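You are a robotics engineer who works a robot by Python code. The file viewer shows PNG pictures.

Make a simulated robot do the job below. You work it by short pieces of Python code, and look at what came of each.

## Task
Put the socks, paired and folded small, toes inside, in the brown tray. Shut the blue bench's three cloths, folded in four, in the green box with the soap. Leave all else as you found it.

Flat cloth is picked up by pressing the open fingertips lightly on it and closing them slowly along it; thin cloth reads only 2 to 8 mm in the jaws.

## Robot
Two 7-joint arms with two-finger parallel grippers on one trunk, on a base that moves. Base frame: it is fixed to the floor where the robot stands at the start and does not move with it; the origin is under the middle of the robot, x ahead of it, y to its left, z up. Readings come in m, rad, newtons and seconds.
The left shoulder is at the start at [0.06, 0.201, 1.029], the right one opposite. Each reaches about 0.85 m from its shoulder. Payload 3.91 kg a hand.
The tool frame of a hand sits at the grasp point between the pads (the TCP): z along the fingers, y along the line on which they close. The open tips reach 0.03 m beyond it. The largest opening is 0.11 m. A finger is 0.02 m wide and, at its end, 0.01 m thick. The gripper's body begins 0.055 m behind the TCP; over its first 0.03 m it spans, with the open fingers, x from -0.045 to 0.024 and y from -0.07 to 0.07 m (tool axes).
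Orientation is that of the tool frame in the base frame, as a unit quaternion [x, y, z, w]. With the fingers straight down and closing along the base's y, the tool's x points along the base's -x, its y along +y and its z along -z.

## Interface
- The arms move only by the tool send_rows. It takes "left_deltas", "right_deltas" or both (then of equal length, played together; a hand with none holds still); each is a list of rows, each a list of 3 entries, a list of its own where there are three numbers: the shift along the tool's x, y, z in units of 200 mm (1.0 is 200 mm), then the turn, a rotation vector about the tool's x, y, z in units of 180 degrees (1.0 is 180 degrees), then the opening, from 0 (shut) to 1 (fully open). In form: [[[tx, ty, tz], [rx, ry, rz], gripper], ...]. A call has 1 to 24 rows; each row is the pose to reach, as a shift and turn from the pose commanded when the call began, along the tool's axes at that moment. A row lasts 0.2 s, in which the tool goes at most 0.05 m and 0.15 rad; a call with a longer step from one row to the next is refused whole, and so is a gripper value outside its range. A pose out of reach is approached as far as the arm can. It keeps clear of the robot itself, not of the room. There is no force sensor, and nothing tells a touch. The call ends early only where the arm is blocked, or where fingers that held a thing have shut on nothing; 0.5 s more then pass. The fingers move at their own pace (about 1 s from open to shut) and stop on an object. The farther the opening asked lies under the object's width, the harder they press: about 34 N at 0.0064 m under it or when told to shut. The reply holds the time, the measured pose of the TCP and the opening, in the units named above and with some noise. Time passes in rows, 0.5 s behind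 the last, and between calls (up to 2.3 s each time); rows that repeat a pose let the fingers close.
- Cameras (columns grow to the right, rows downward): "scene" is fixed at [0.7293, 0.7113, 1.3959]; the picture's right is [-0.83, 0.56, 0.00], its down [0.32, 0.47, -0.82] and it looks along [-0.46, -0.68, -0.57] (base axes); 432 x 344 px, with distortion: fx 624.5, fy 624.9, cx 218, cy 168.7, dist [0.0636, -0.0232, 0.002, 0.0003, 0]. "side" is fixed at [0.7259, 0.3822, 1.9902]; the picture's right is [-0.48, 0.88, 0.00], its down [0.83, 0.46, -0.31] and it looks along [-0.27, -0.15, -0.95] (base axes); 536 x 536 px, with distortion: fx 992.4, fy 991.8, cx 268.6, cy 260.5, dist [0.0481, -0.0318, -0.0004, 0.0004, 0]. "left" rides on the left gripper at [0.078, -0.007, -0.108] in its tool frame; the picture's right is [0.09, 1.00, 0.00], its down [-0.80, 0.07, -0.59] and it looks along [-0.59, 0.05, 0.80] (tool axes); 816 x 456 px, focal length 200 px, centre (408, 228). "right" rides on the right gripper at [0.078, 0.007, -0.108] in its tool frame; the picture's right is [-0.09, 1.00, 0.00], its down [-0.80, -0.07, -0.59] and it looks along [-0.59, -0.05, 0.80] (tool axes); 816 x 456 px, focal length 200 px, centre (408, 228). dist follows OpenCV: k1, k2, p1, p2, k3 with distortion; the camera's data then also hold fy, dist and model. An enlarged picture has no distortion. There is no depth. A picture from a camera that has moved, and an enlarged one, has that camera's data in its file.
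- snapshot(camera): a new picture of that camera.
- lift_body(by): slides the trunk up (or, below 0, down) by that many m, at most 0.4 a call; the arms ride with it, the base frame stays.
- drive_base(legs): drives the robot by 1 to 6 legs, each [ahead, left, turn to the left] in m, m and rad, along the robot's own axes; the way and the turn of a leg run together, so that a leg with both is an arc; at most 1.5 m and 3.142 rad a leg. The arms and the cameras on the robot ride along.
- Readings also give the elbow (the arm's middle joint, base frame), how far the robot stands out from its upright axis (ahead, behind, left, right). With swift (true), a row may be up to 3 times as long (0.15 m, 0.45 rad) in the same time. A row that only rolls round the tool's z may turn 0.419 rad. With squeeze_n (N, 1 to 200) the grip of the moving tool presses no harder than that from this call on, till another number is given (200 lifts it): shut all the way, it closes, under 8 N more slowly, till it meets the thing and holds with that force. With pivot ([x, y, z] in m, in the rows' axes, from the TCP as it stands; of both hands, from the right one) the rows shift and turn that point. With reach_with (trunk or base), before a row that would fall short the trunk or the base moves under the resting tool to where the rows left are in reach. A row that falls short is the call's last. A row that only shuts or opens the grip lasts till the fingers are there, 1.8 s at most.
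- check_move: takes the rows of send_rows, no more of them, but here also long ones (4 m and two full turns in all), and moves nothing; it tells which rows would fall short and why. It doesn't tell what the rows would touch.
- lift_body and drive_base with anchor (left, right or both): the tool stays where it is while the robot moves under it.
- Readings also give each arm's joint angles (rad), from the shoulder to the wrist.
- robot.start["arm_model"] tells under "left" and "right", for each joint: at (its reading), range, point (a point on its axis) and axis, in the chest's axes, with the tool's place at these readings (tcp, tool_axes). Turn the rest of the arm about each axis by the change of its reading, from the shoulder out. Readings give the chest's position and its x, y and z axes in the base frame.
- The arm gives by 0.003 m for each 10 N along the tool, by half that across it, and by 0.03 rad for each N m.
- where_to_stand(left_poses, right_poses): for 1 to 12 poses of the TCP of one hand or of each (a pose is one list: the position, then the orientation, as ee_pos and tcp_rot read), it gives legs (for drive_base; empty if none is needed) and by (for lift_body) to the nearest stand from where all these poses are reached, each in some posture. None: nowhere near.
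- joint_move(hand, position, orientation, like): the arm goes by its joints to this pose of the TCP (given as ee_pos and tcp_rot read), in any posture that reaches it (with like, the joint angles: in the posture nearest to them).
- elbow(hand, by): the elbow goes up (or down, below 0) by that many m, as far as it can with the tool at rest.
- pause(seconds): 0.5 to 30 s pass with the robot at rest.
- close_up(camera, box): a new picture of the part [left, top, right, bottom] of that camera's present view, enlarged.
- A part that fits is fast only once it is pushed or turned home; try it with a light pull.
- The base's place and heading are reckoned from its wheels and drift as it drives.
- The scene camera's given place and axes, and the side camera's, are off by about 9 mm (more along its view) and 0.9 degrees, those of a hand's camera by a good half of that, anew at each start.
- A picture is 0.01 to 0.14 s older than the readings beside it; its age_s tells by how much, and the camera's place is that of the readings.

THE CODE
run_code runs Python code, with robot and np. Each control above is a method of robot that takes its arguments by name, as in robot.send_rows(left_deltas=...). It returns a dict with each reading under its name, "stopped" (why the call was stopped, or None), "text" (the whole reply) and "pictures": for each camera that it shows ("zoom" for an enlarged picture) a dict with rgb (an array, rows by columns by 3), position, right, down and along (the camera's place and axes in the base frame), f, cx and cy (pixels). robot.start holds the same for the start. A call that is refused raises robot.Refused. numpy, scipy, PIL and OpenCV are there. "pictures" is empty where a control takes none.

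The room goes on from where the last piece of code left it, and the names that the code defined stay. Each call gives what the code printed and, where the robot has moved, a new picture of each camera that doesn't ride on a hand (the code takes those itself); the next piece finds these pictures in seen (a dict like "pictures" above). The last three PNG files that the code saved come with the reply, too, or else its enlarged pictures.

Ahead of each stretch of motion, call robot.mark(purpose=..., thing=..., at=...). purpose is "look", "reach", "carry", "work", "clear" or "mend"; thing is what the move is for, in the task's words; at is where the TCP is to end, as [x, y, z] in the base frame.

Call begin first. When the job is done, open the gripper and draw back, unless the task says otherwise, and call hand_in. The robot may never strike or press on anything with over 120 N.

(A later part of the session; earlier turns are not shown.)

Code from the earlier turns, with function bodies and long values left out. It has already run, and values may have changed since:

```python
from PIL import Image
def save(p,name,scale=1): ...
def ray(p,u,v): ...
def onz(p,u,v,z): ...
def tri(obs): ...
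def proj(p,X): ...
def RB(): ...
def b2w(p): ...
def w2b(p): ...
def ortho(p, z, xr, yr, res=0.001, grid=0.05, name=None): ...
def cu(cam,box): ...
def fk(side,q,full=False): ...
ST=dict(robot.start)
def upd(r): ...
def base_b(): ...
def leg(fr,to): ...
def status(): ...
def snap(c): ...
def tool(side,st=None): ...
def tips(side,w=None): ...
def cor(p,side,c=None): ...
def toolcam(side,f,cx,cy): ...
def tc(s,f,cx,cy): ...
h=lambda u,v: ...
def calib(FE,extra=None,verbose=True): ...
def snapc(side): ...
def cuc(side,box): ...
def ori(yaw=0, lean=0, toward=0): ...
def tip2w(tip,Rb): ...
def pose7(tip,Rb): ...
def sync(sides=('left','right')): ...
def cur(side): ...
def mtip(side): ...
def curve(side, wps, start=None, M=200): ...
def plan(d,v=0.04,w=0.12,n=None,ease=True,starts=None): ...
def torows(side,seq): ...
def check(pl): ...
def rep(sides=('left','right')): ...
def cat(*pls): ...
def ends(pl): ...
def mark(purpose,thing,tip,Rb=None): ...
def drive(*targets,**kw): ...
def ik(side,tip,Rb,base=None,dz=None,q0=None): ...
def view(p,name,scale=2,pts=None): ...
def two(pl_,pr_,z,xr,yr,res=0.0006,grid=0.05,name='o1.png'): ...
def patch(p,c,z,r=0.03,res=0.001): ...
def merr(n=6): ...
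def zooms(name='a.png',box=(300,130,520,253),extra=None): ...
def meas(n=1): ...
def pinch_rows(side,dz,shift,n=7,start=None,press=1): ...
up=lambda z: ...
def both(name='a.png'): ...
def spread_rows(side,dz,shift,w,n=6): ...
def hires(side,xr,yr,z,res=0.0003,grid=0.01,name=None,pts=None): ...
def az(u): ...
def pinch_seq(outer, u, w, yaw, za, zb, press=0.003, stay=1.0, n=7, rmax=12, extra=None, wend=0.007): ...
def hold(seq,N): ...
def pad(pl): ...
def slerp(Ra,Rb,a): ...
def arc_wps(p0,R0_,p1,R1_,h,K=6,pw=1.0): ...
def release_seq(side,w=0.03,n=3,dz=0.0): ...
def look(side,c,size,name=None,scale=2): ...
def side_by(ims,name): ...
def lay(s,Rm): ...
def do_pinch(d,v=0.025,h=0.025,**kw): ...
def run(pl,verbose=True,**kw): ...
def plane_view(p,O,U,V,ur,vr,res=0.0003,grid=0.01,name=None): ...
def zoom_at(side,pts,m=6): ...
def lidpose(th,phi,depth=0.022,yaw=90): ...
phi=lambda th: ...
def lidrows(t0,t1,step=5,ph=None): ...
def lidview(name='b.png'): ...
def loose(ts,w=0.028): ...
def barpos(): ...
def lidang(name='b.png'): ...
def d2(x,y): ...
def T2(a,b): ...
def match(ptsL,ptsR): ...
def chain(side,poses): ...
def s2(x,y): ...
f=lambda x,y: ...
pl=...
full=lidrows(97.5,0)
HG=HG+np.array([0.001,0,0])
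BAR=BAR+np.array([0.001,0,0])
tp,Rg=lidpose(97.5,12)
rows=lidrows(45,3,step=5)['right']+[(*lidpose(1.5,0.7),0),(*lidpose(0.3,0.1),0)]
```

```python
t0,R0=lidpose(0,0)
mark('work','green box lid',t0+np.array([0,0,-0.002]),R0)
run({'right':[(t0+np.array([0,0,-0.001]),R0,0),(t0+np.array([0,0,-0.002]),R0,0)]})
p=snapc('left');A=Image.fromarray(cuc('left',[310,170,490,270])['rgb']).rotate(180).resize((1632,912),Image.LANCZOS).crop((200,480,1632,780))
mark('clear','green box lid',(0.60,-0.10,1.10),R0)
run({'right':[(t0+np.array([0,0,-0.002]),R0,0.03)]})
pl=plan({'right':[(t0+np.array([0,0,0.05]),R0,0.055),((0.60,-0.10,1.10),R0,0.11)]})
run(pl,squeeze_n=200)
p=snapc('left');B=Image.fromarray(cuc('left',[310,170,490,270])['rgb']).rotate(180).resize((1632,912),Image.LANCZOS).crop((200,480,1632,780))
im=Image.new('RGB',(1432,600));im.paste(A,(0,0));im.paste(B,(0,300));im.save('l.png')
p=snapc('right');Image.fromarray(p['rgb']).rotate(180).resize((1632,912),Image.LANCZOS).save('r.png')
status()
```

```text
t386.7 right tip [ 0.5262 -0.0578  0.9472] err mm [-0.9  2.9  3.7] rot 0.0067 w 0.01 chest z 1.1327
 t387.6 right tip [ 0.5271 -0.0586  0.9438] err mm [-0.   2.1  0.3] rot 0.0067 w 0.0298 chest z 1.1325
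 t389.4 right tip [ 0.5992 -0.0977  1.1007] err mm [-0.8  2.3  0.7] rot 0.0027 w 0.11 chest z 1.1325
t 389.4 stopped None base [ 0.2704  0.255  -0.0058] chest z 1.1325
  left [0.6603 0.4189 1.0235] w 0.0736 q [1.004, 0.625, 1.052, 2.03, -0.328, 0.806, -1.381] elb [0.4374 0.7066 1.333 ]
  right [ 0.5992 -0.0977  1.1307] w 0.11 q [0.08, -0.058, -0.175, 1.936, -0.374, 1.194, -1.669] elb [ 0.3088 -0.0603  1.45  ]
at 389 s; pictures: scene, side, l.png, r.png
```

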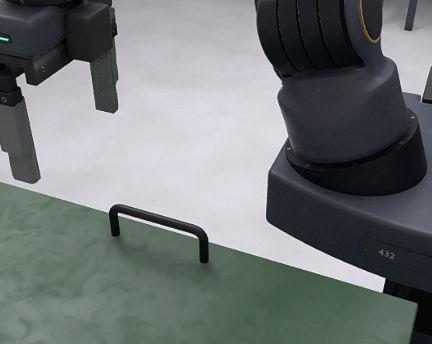

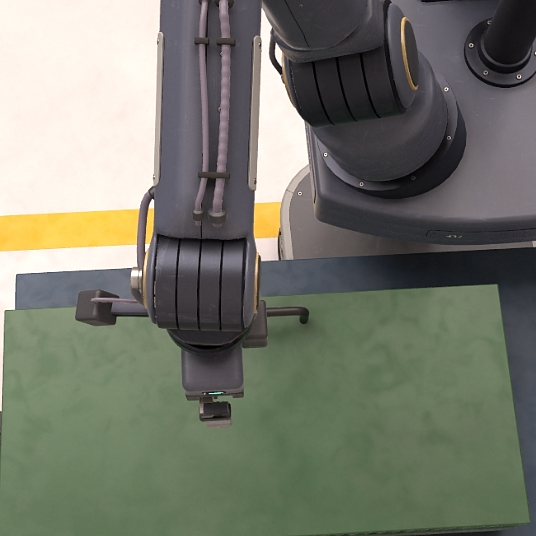

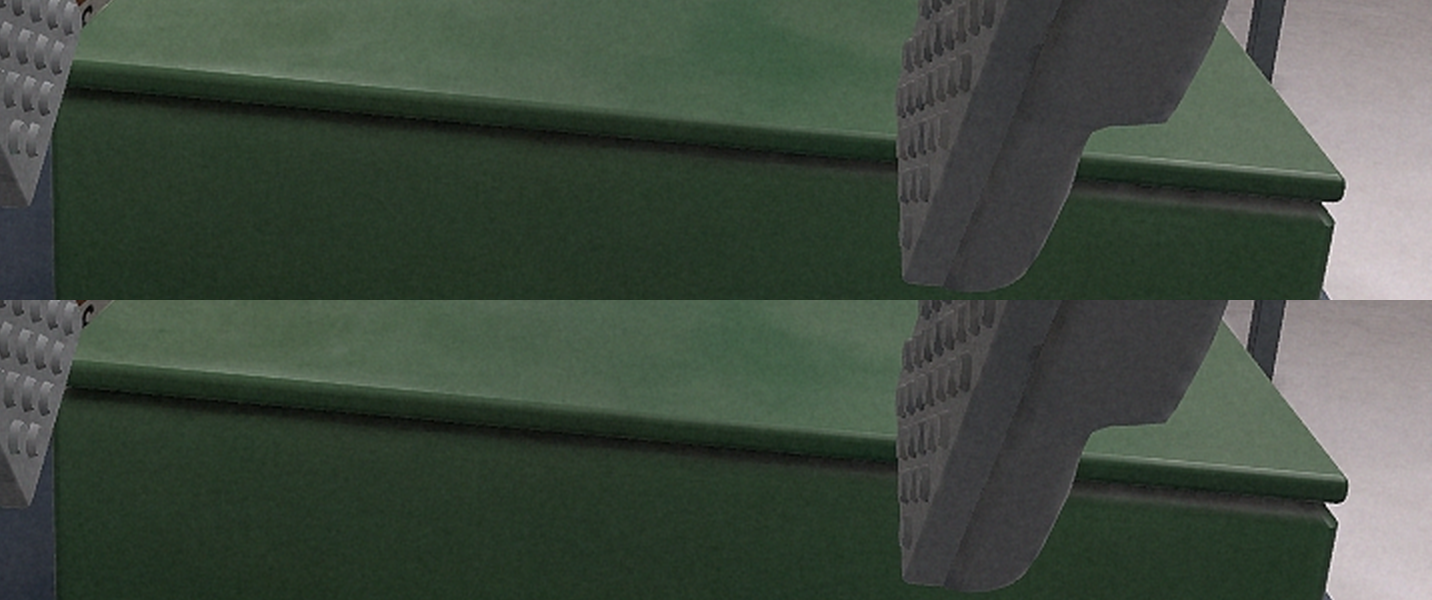

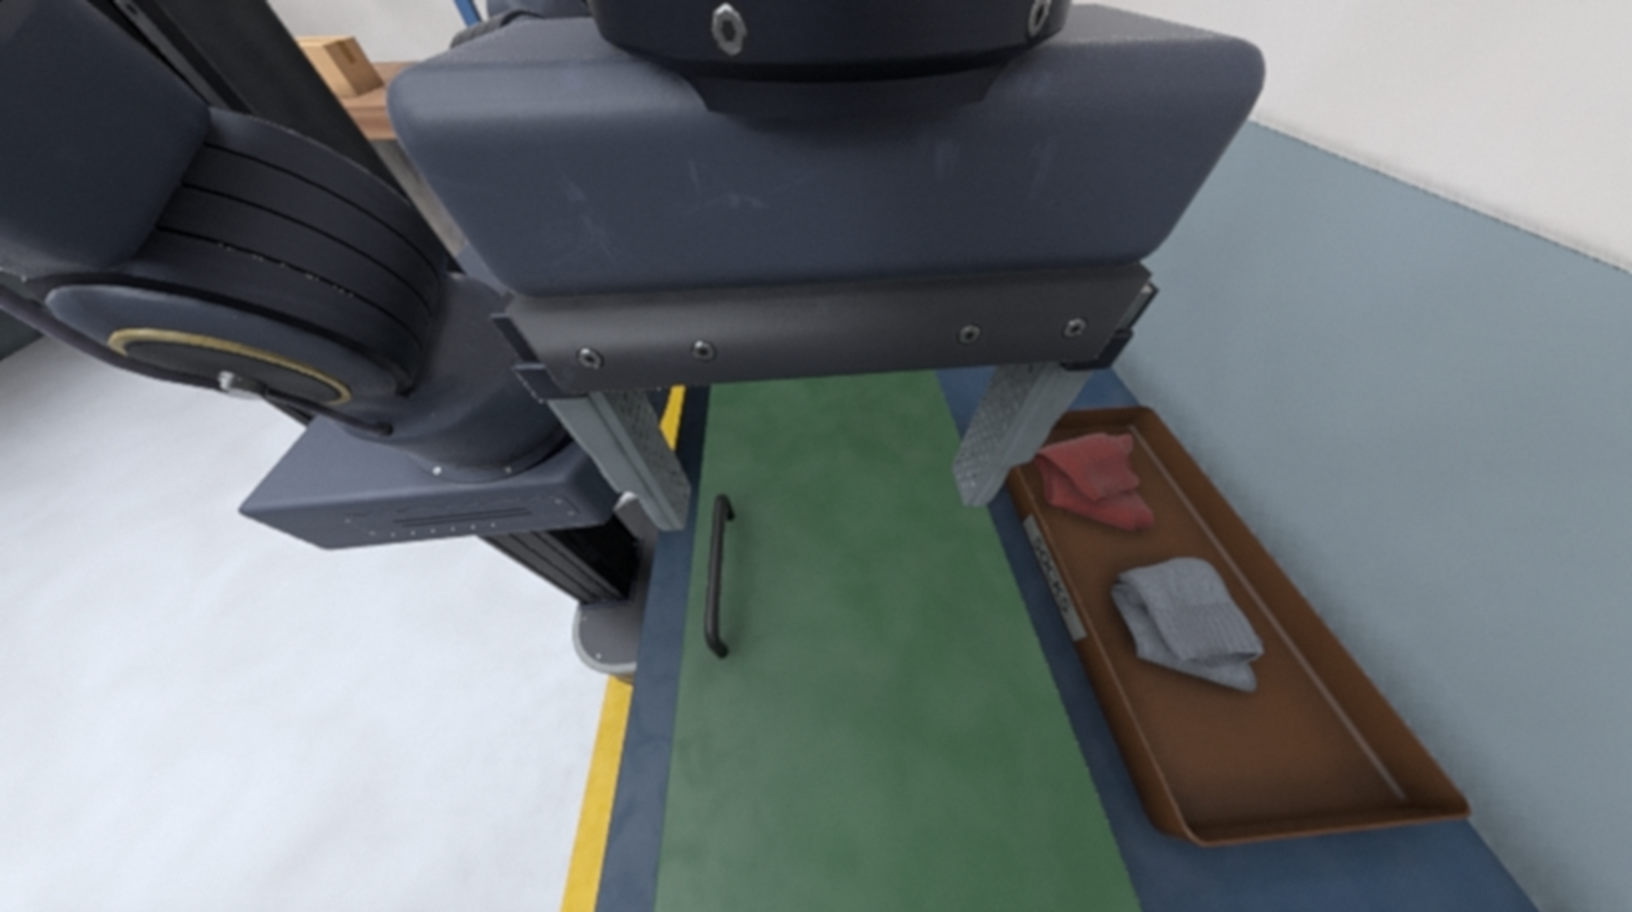

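```python
pz=cuc('left',[310,170,490,270])
plane_view(pz,[0,0.207,0],[1,0,0],[0,0,1],(0.48,0.80),(0.88,0.96),res=0.00025,grid=0.01).save('l.png')
look('right',(0.97,0.06,0.82),0.25,'a.png')
look('right',(0.97,-0.10,0.82),0.25,'b.png')
```

```text
at 389 s; pictures: l.png, a.png, b.png
```

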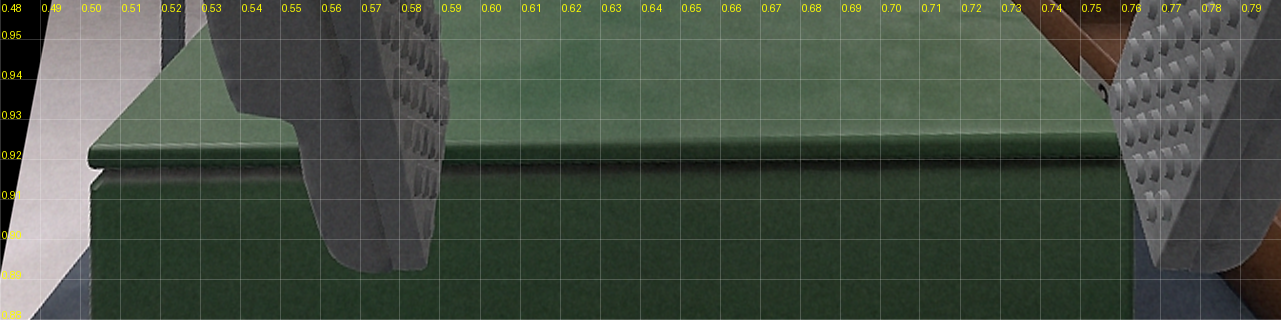

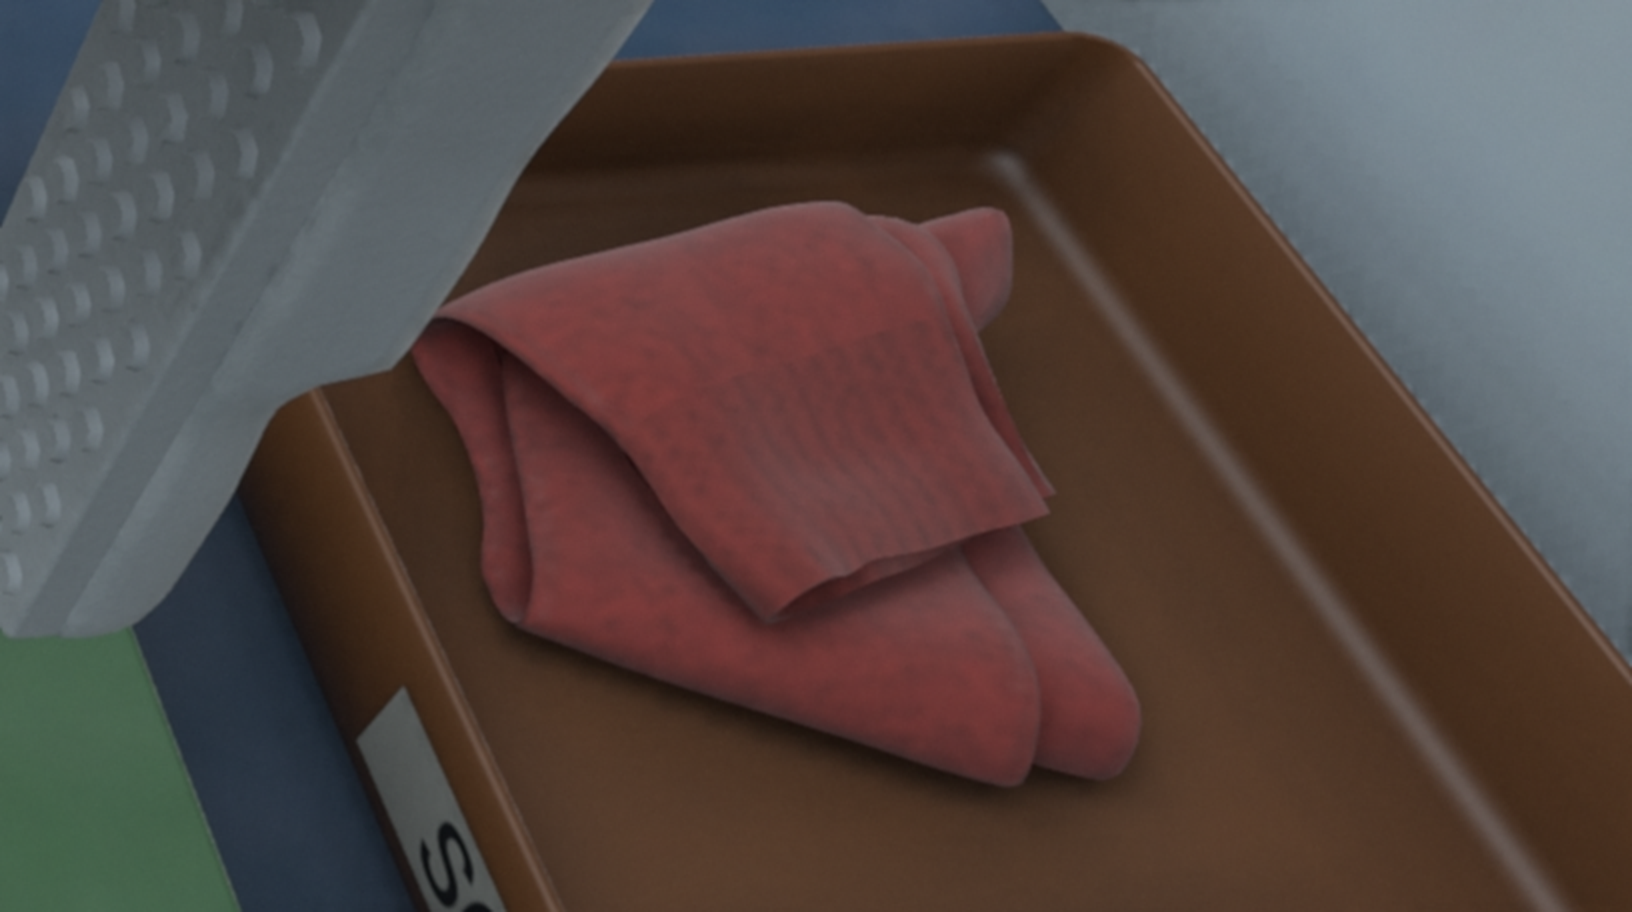

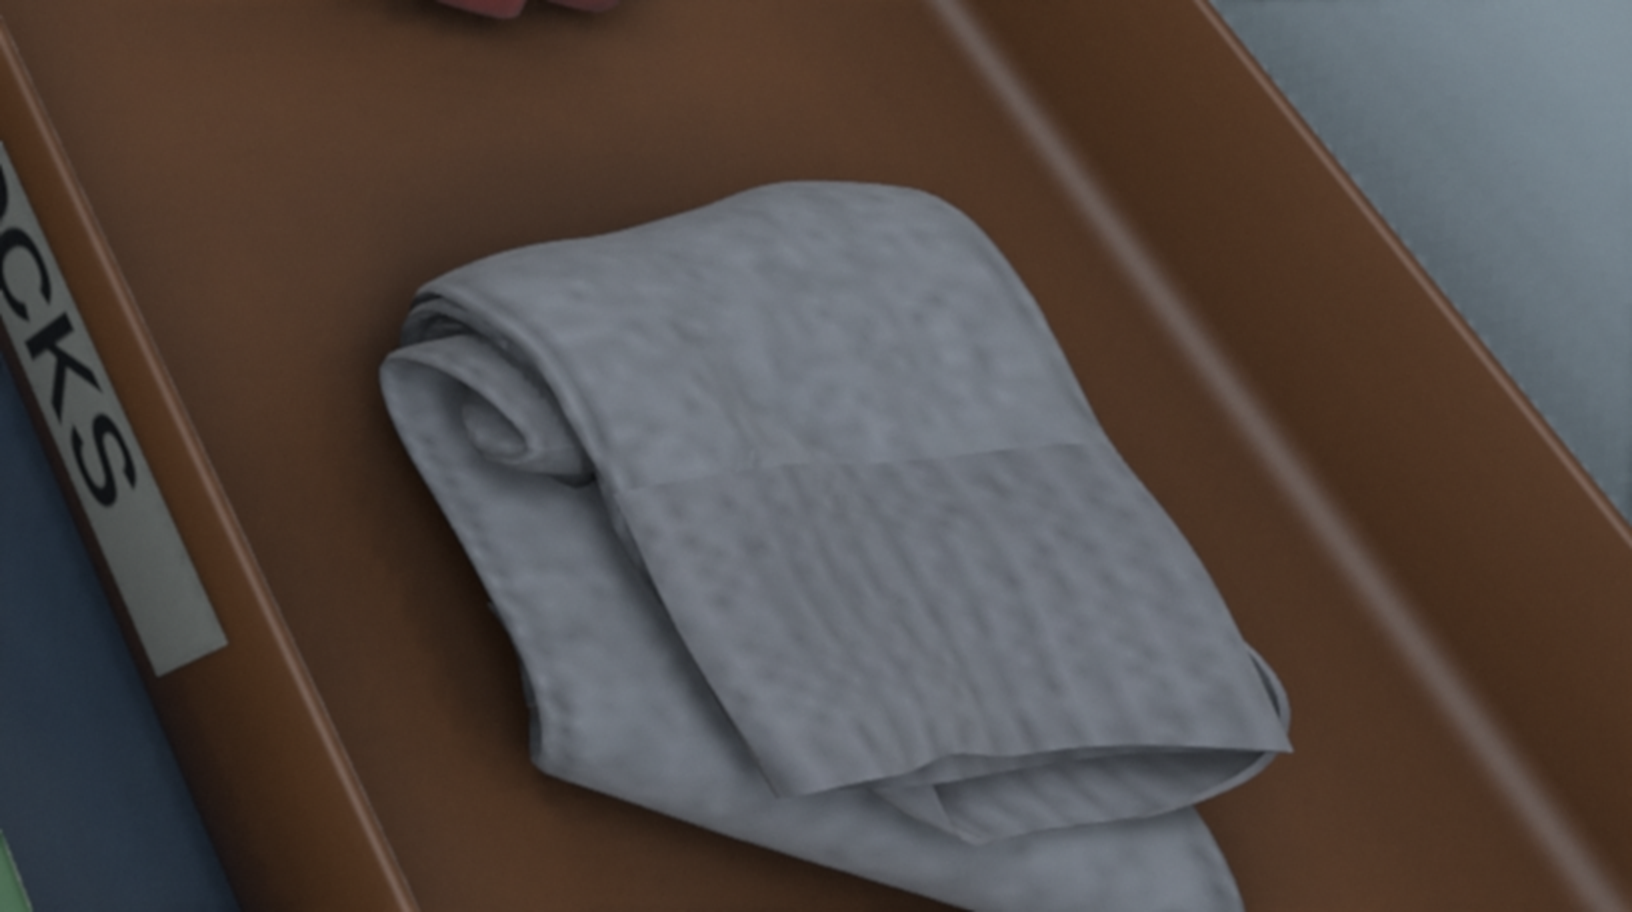

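Request:
hand_in()

```text
Handed in.
```

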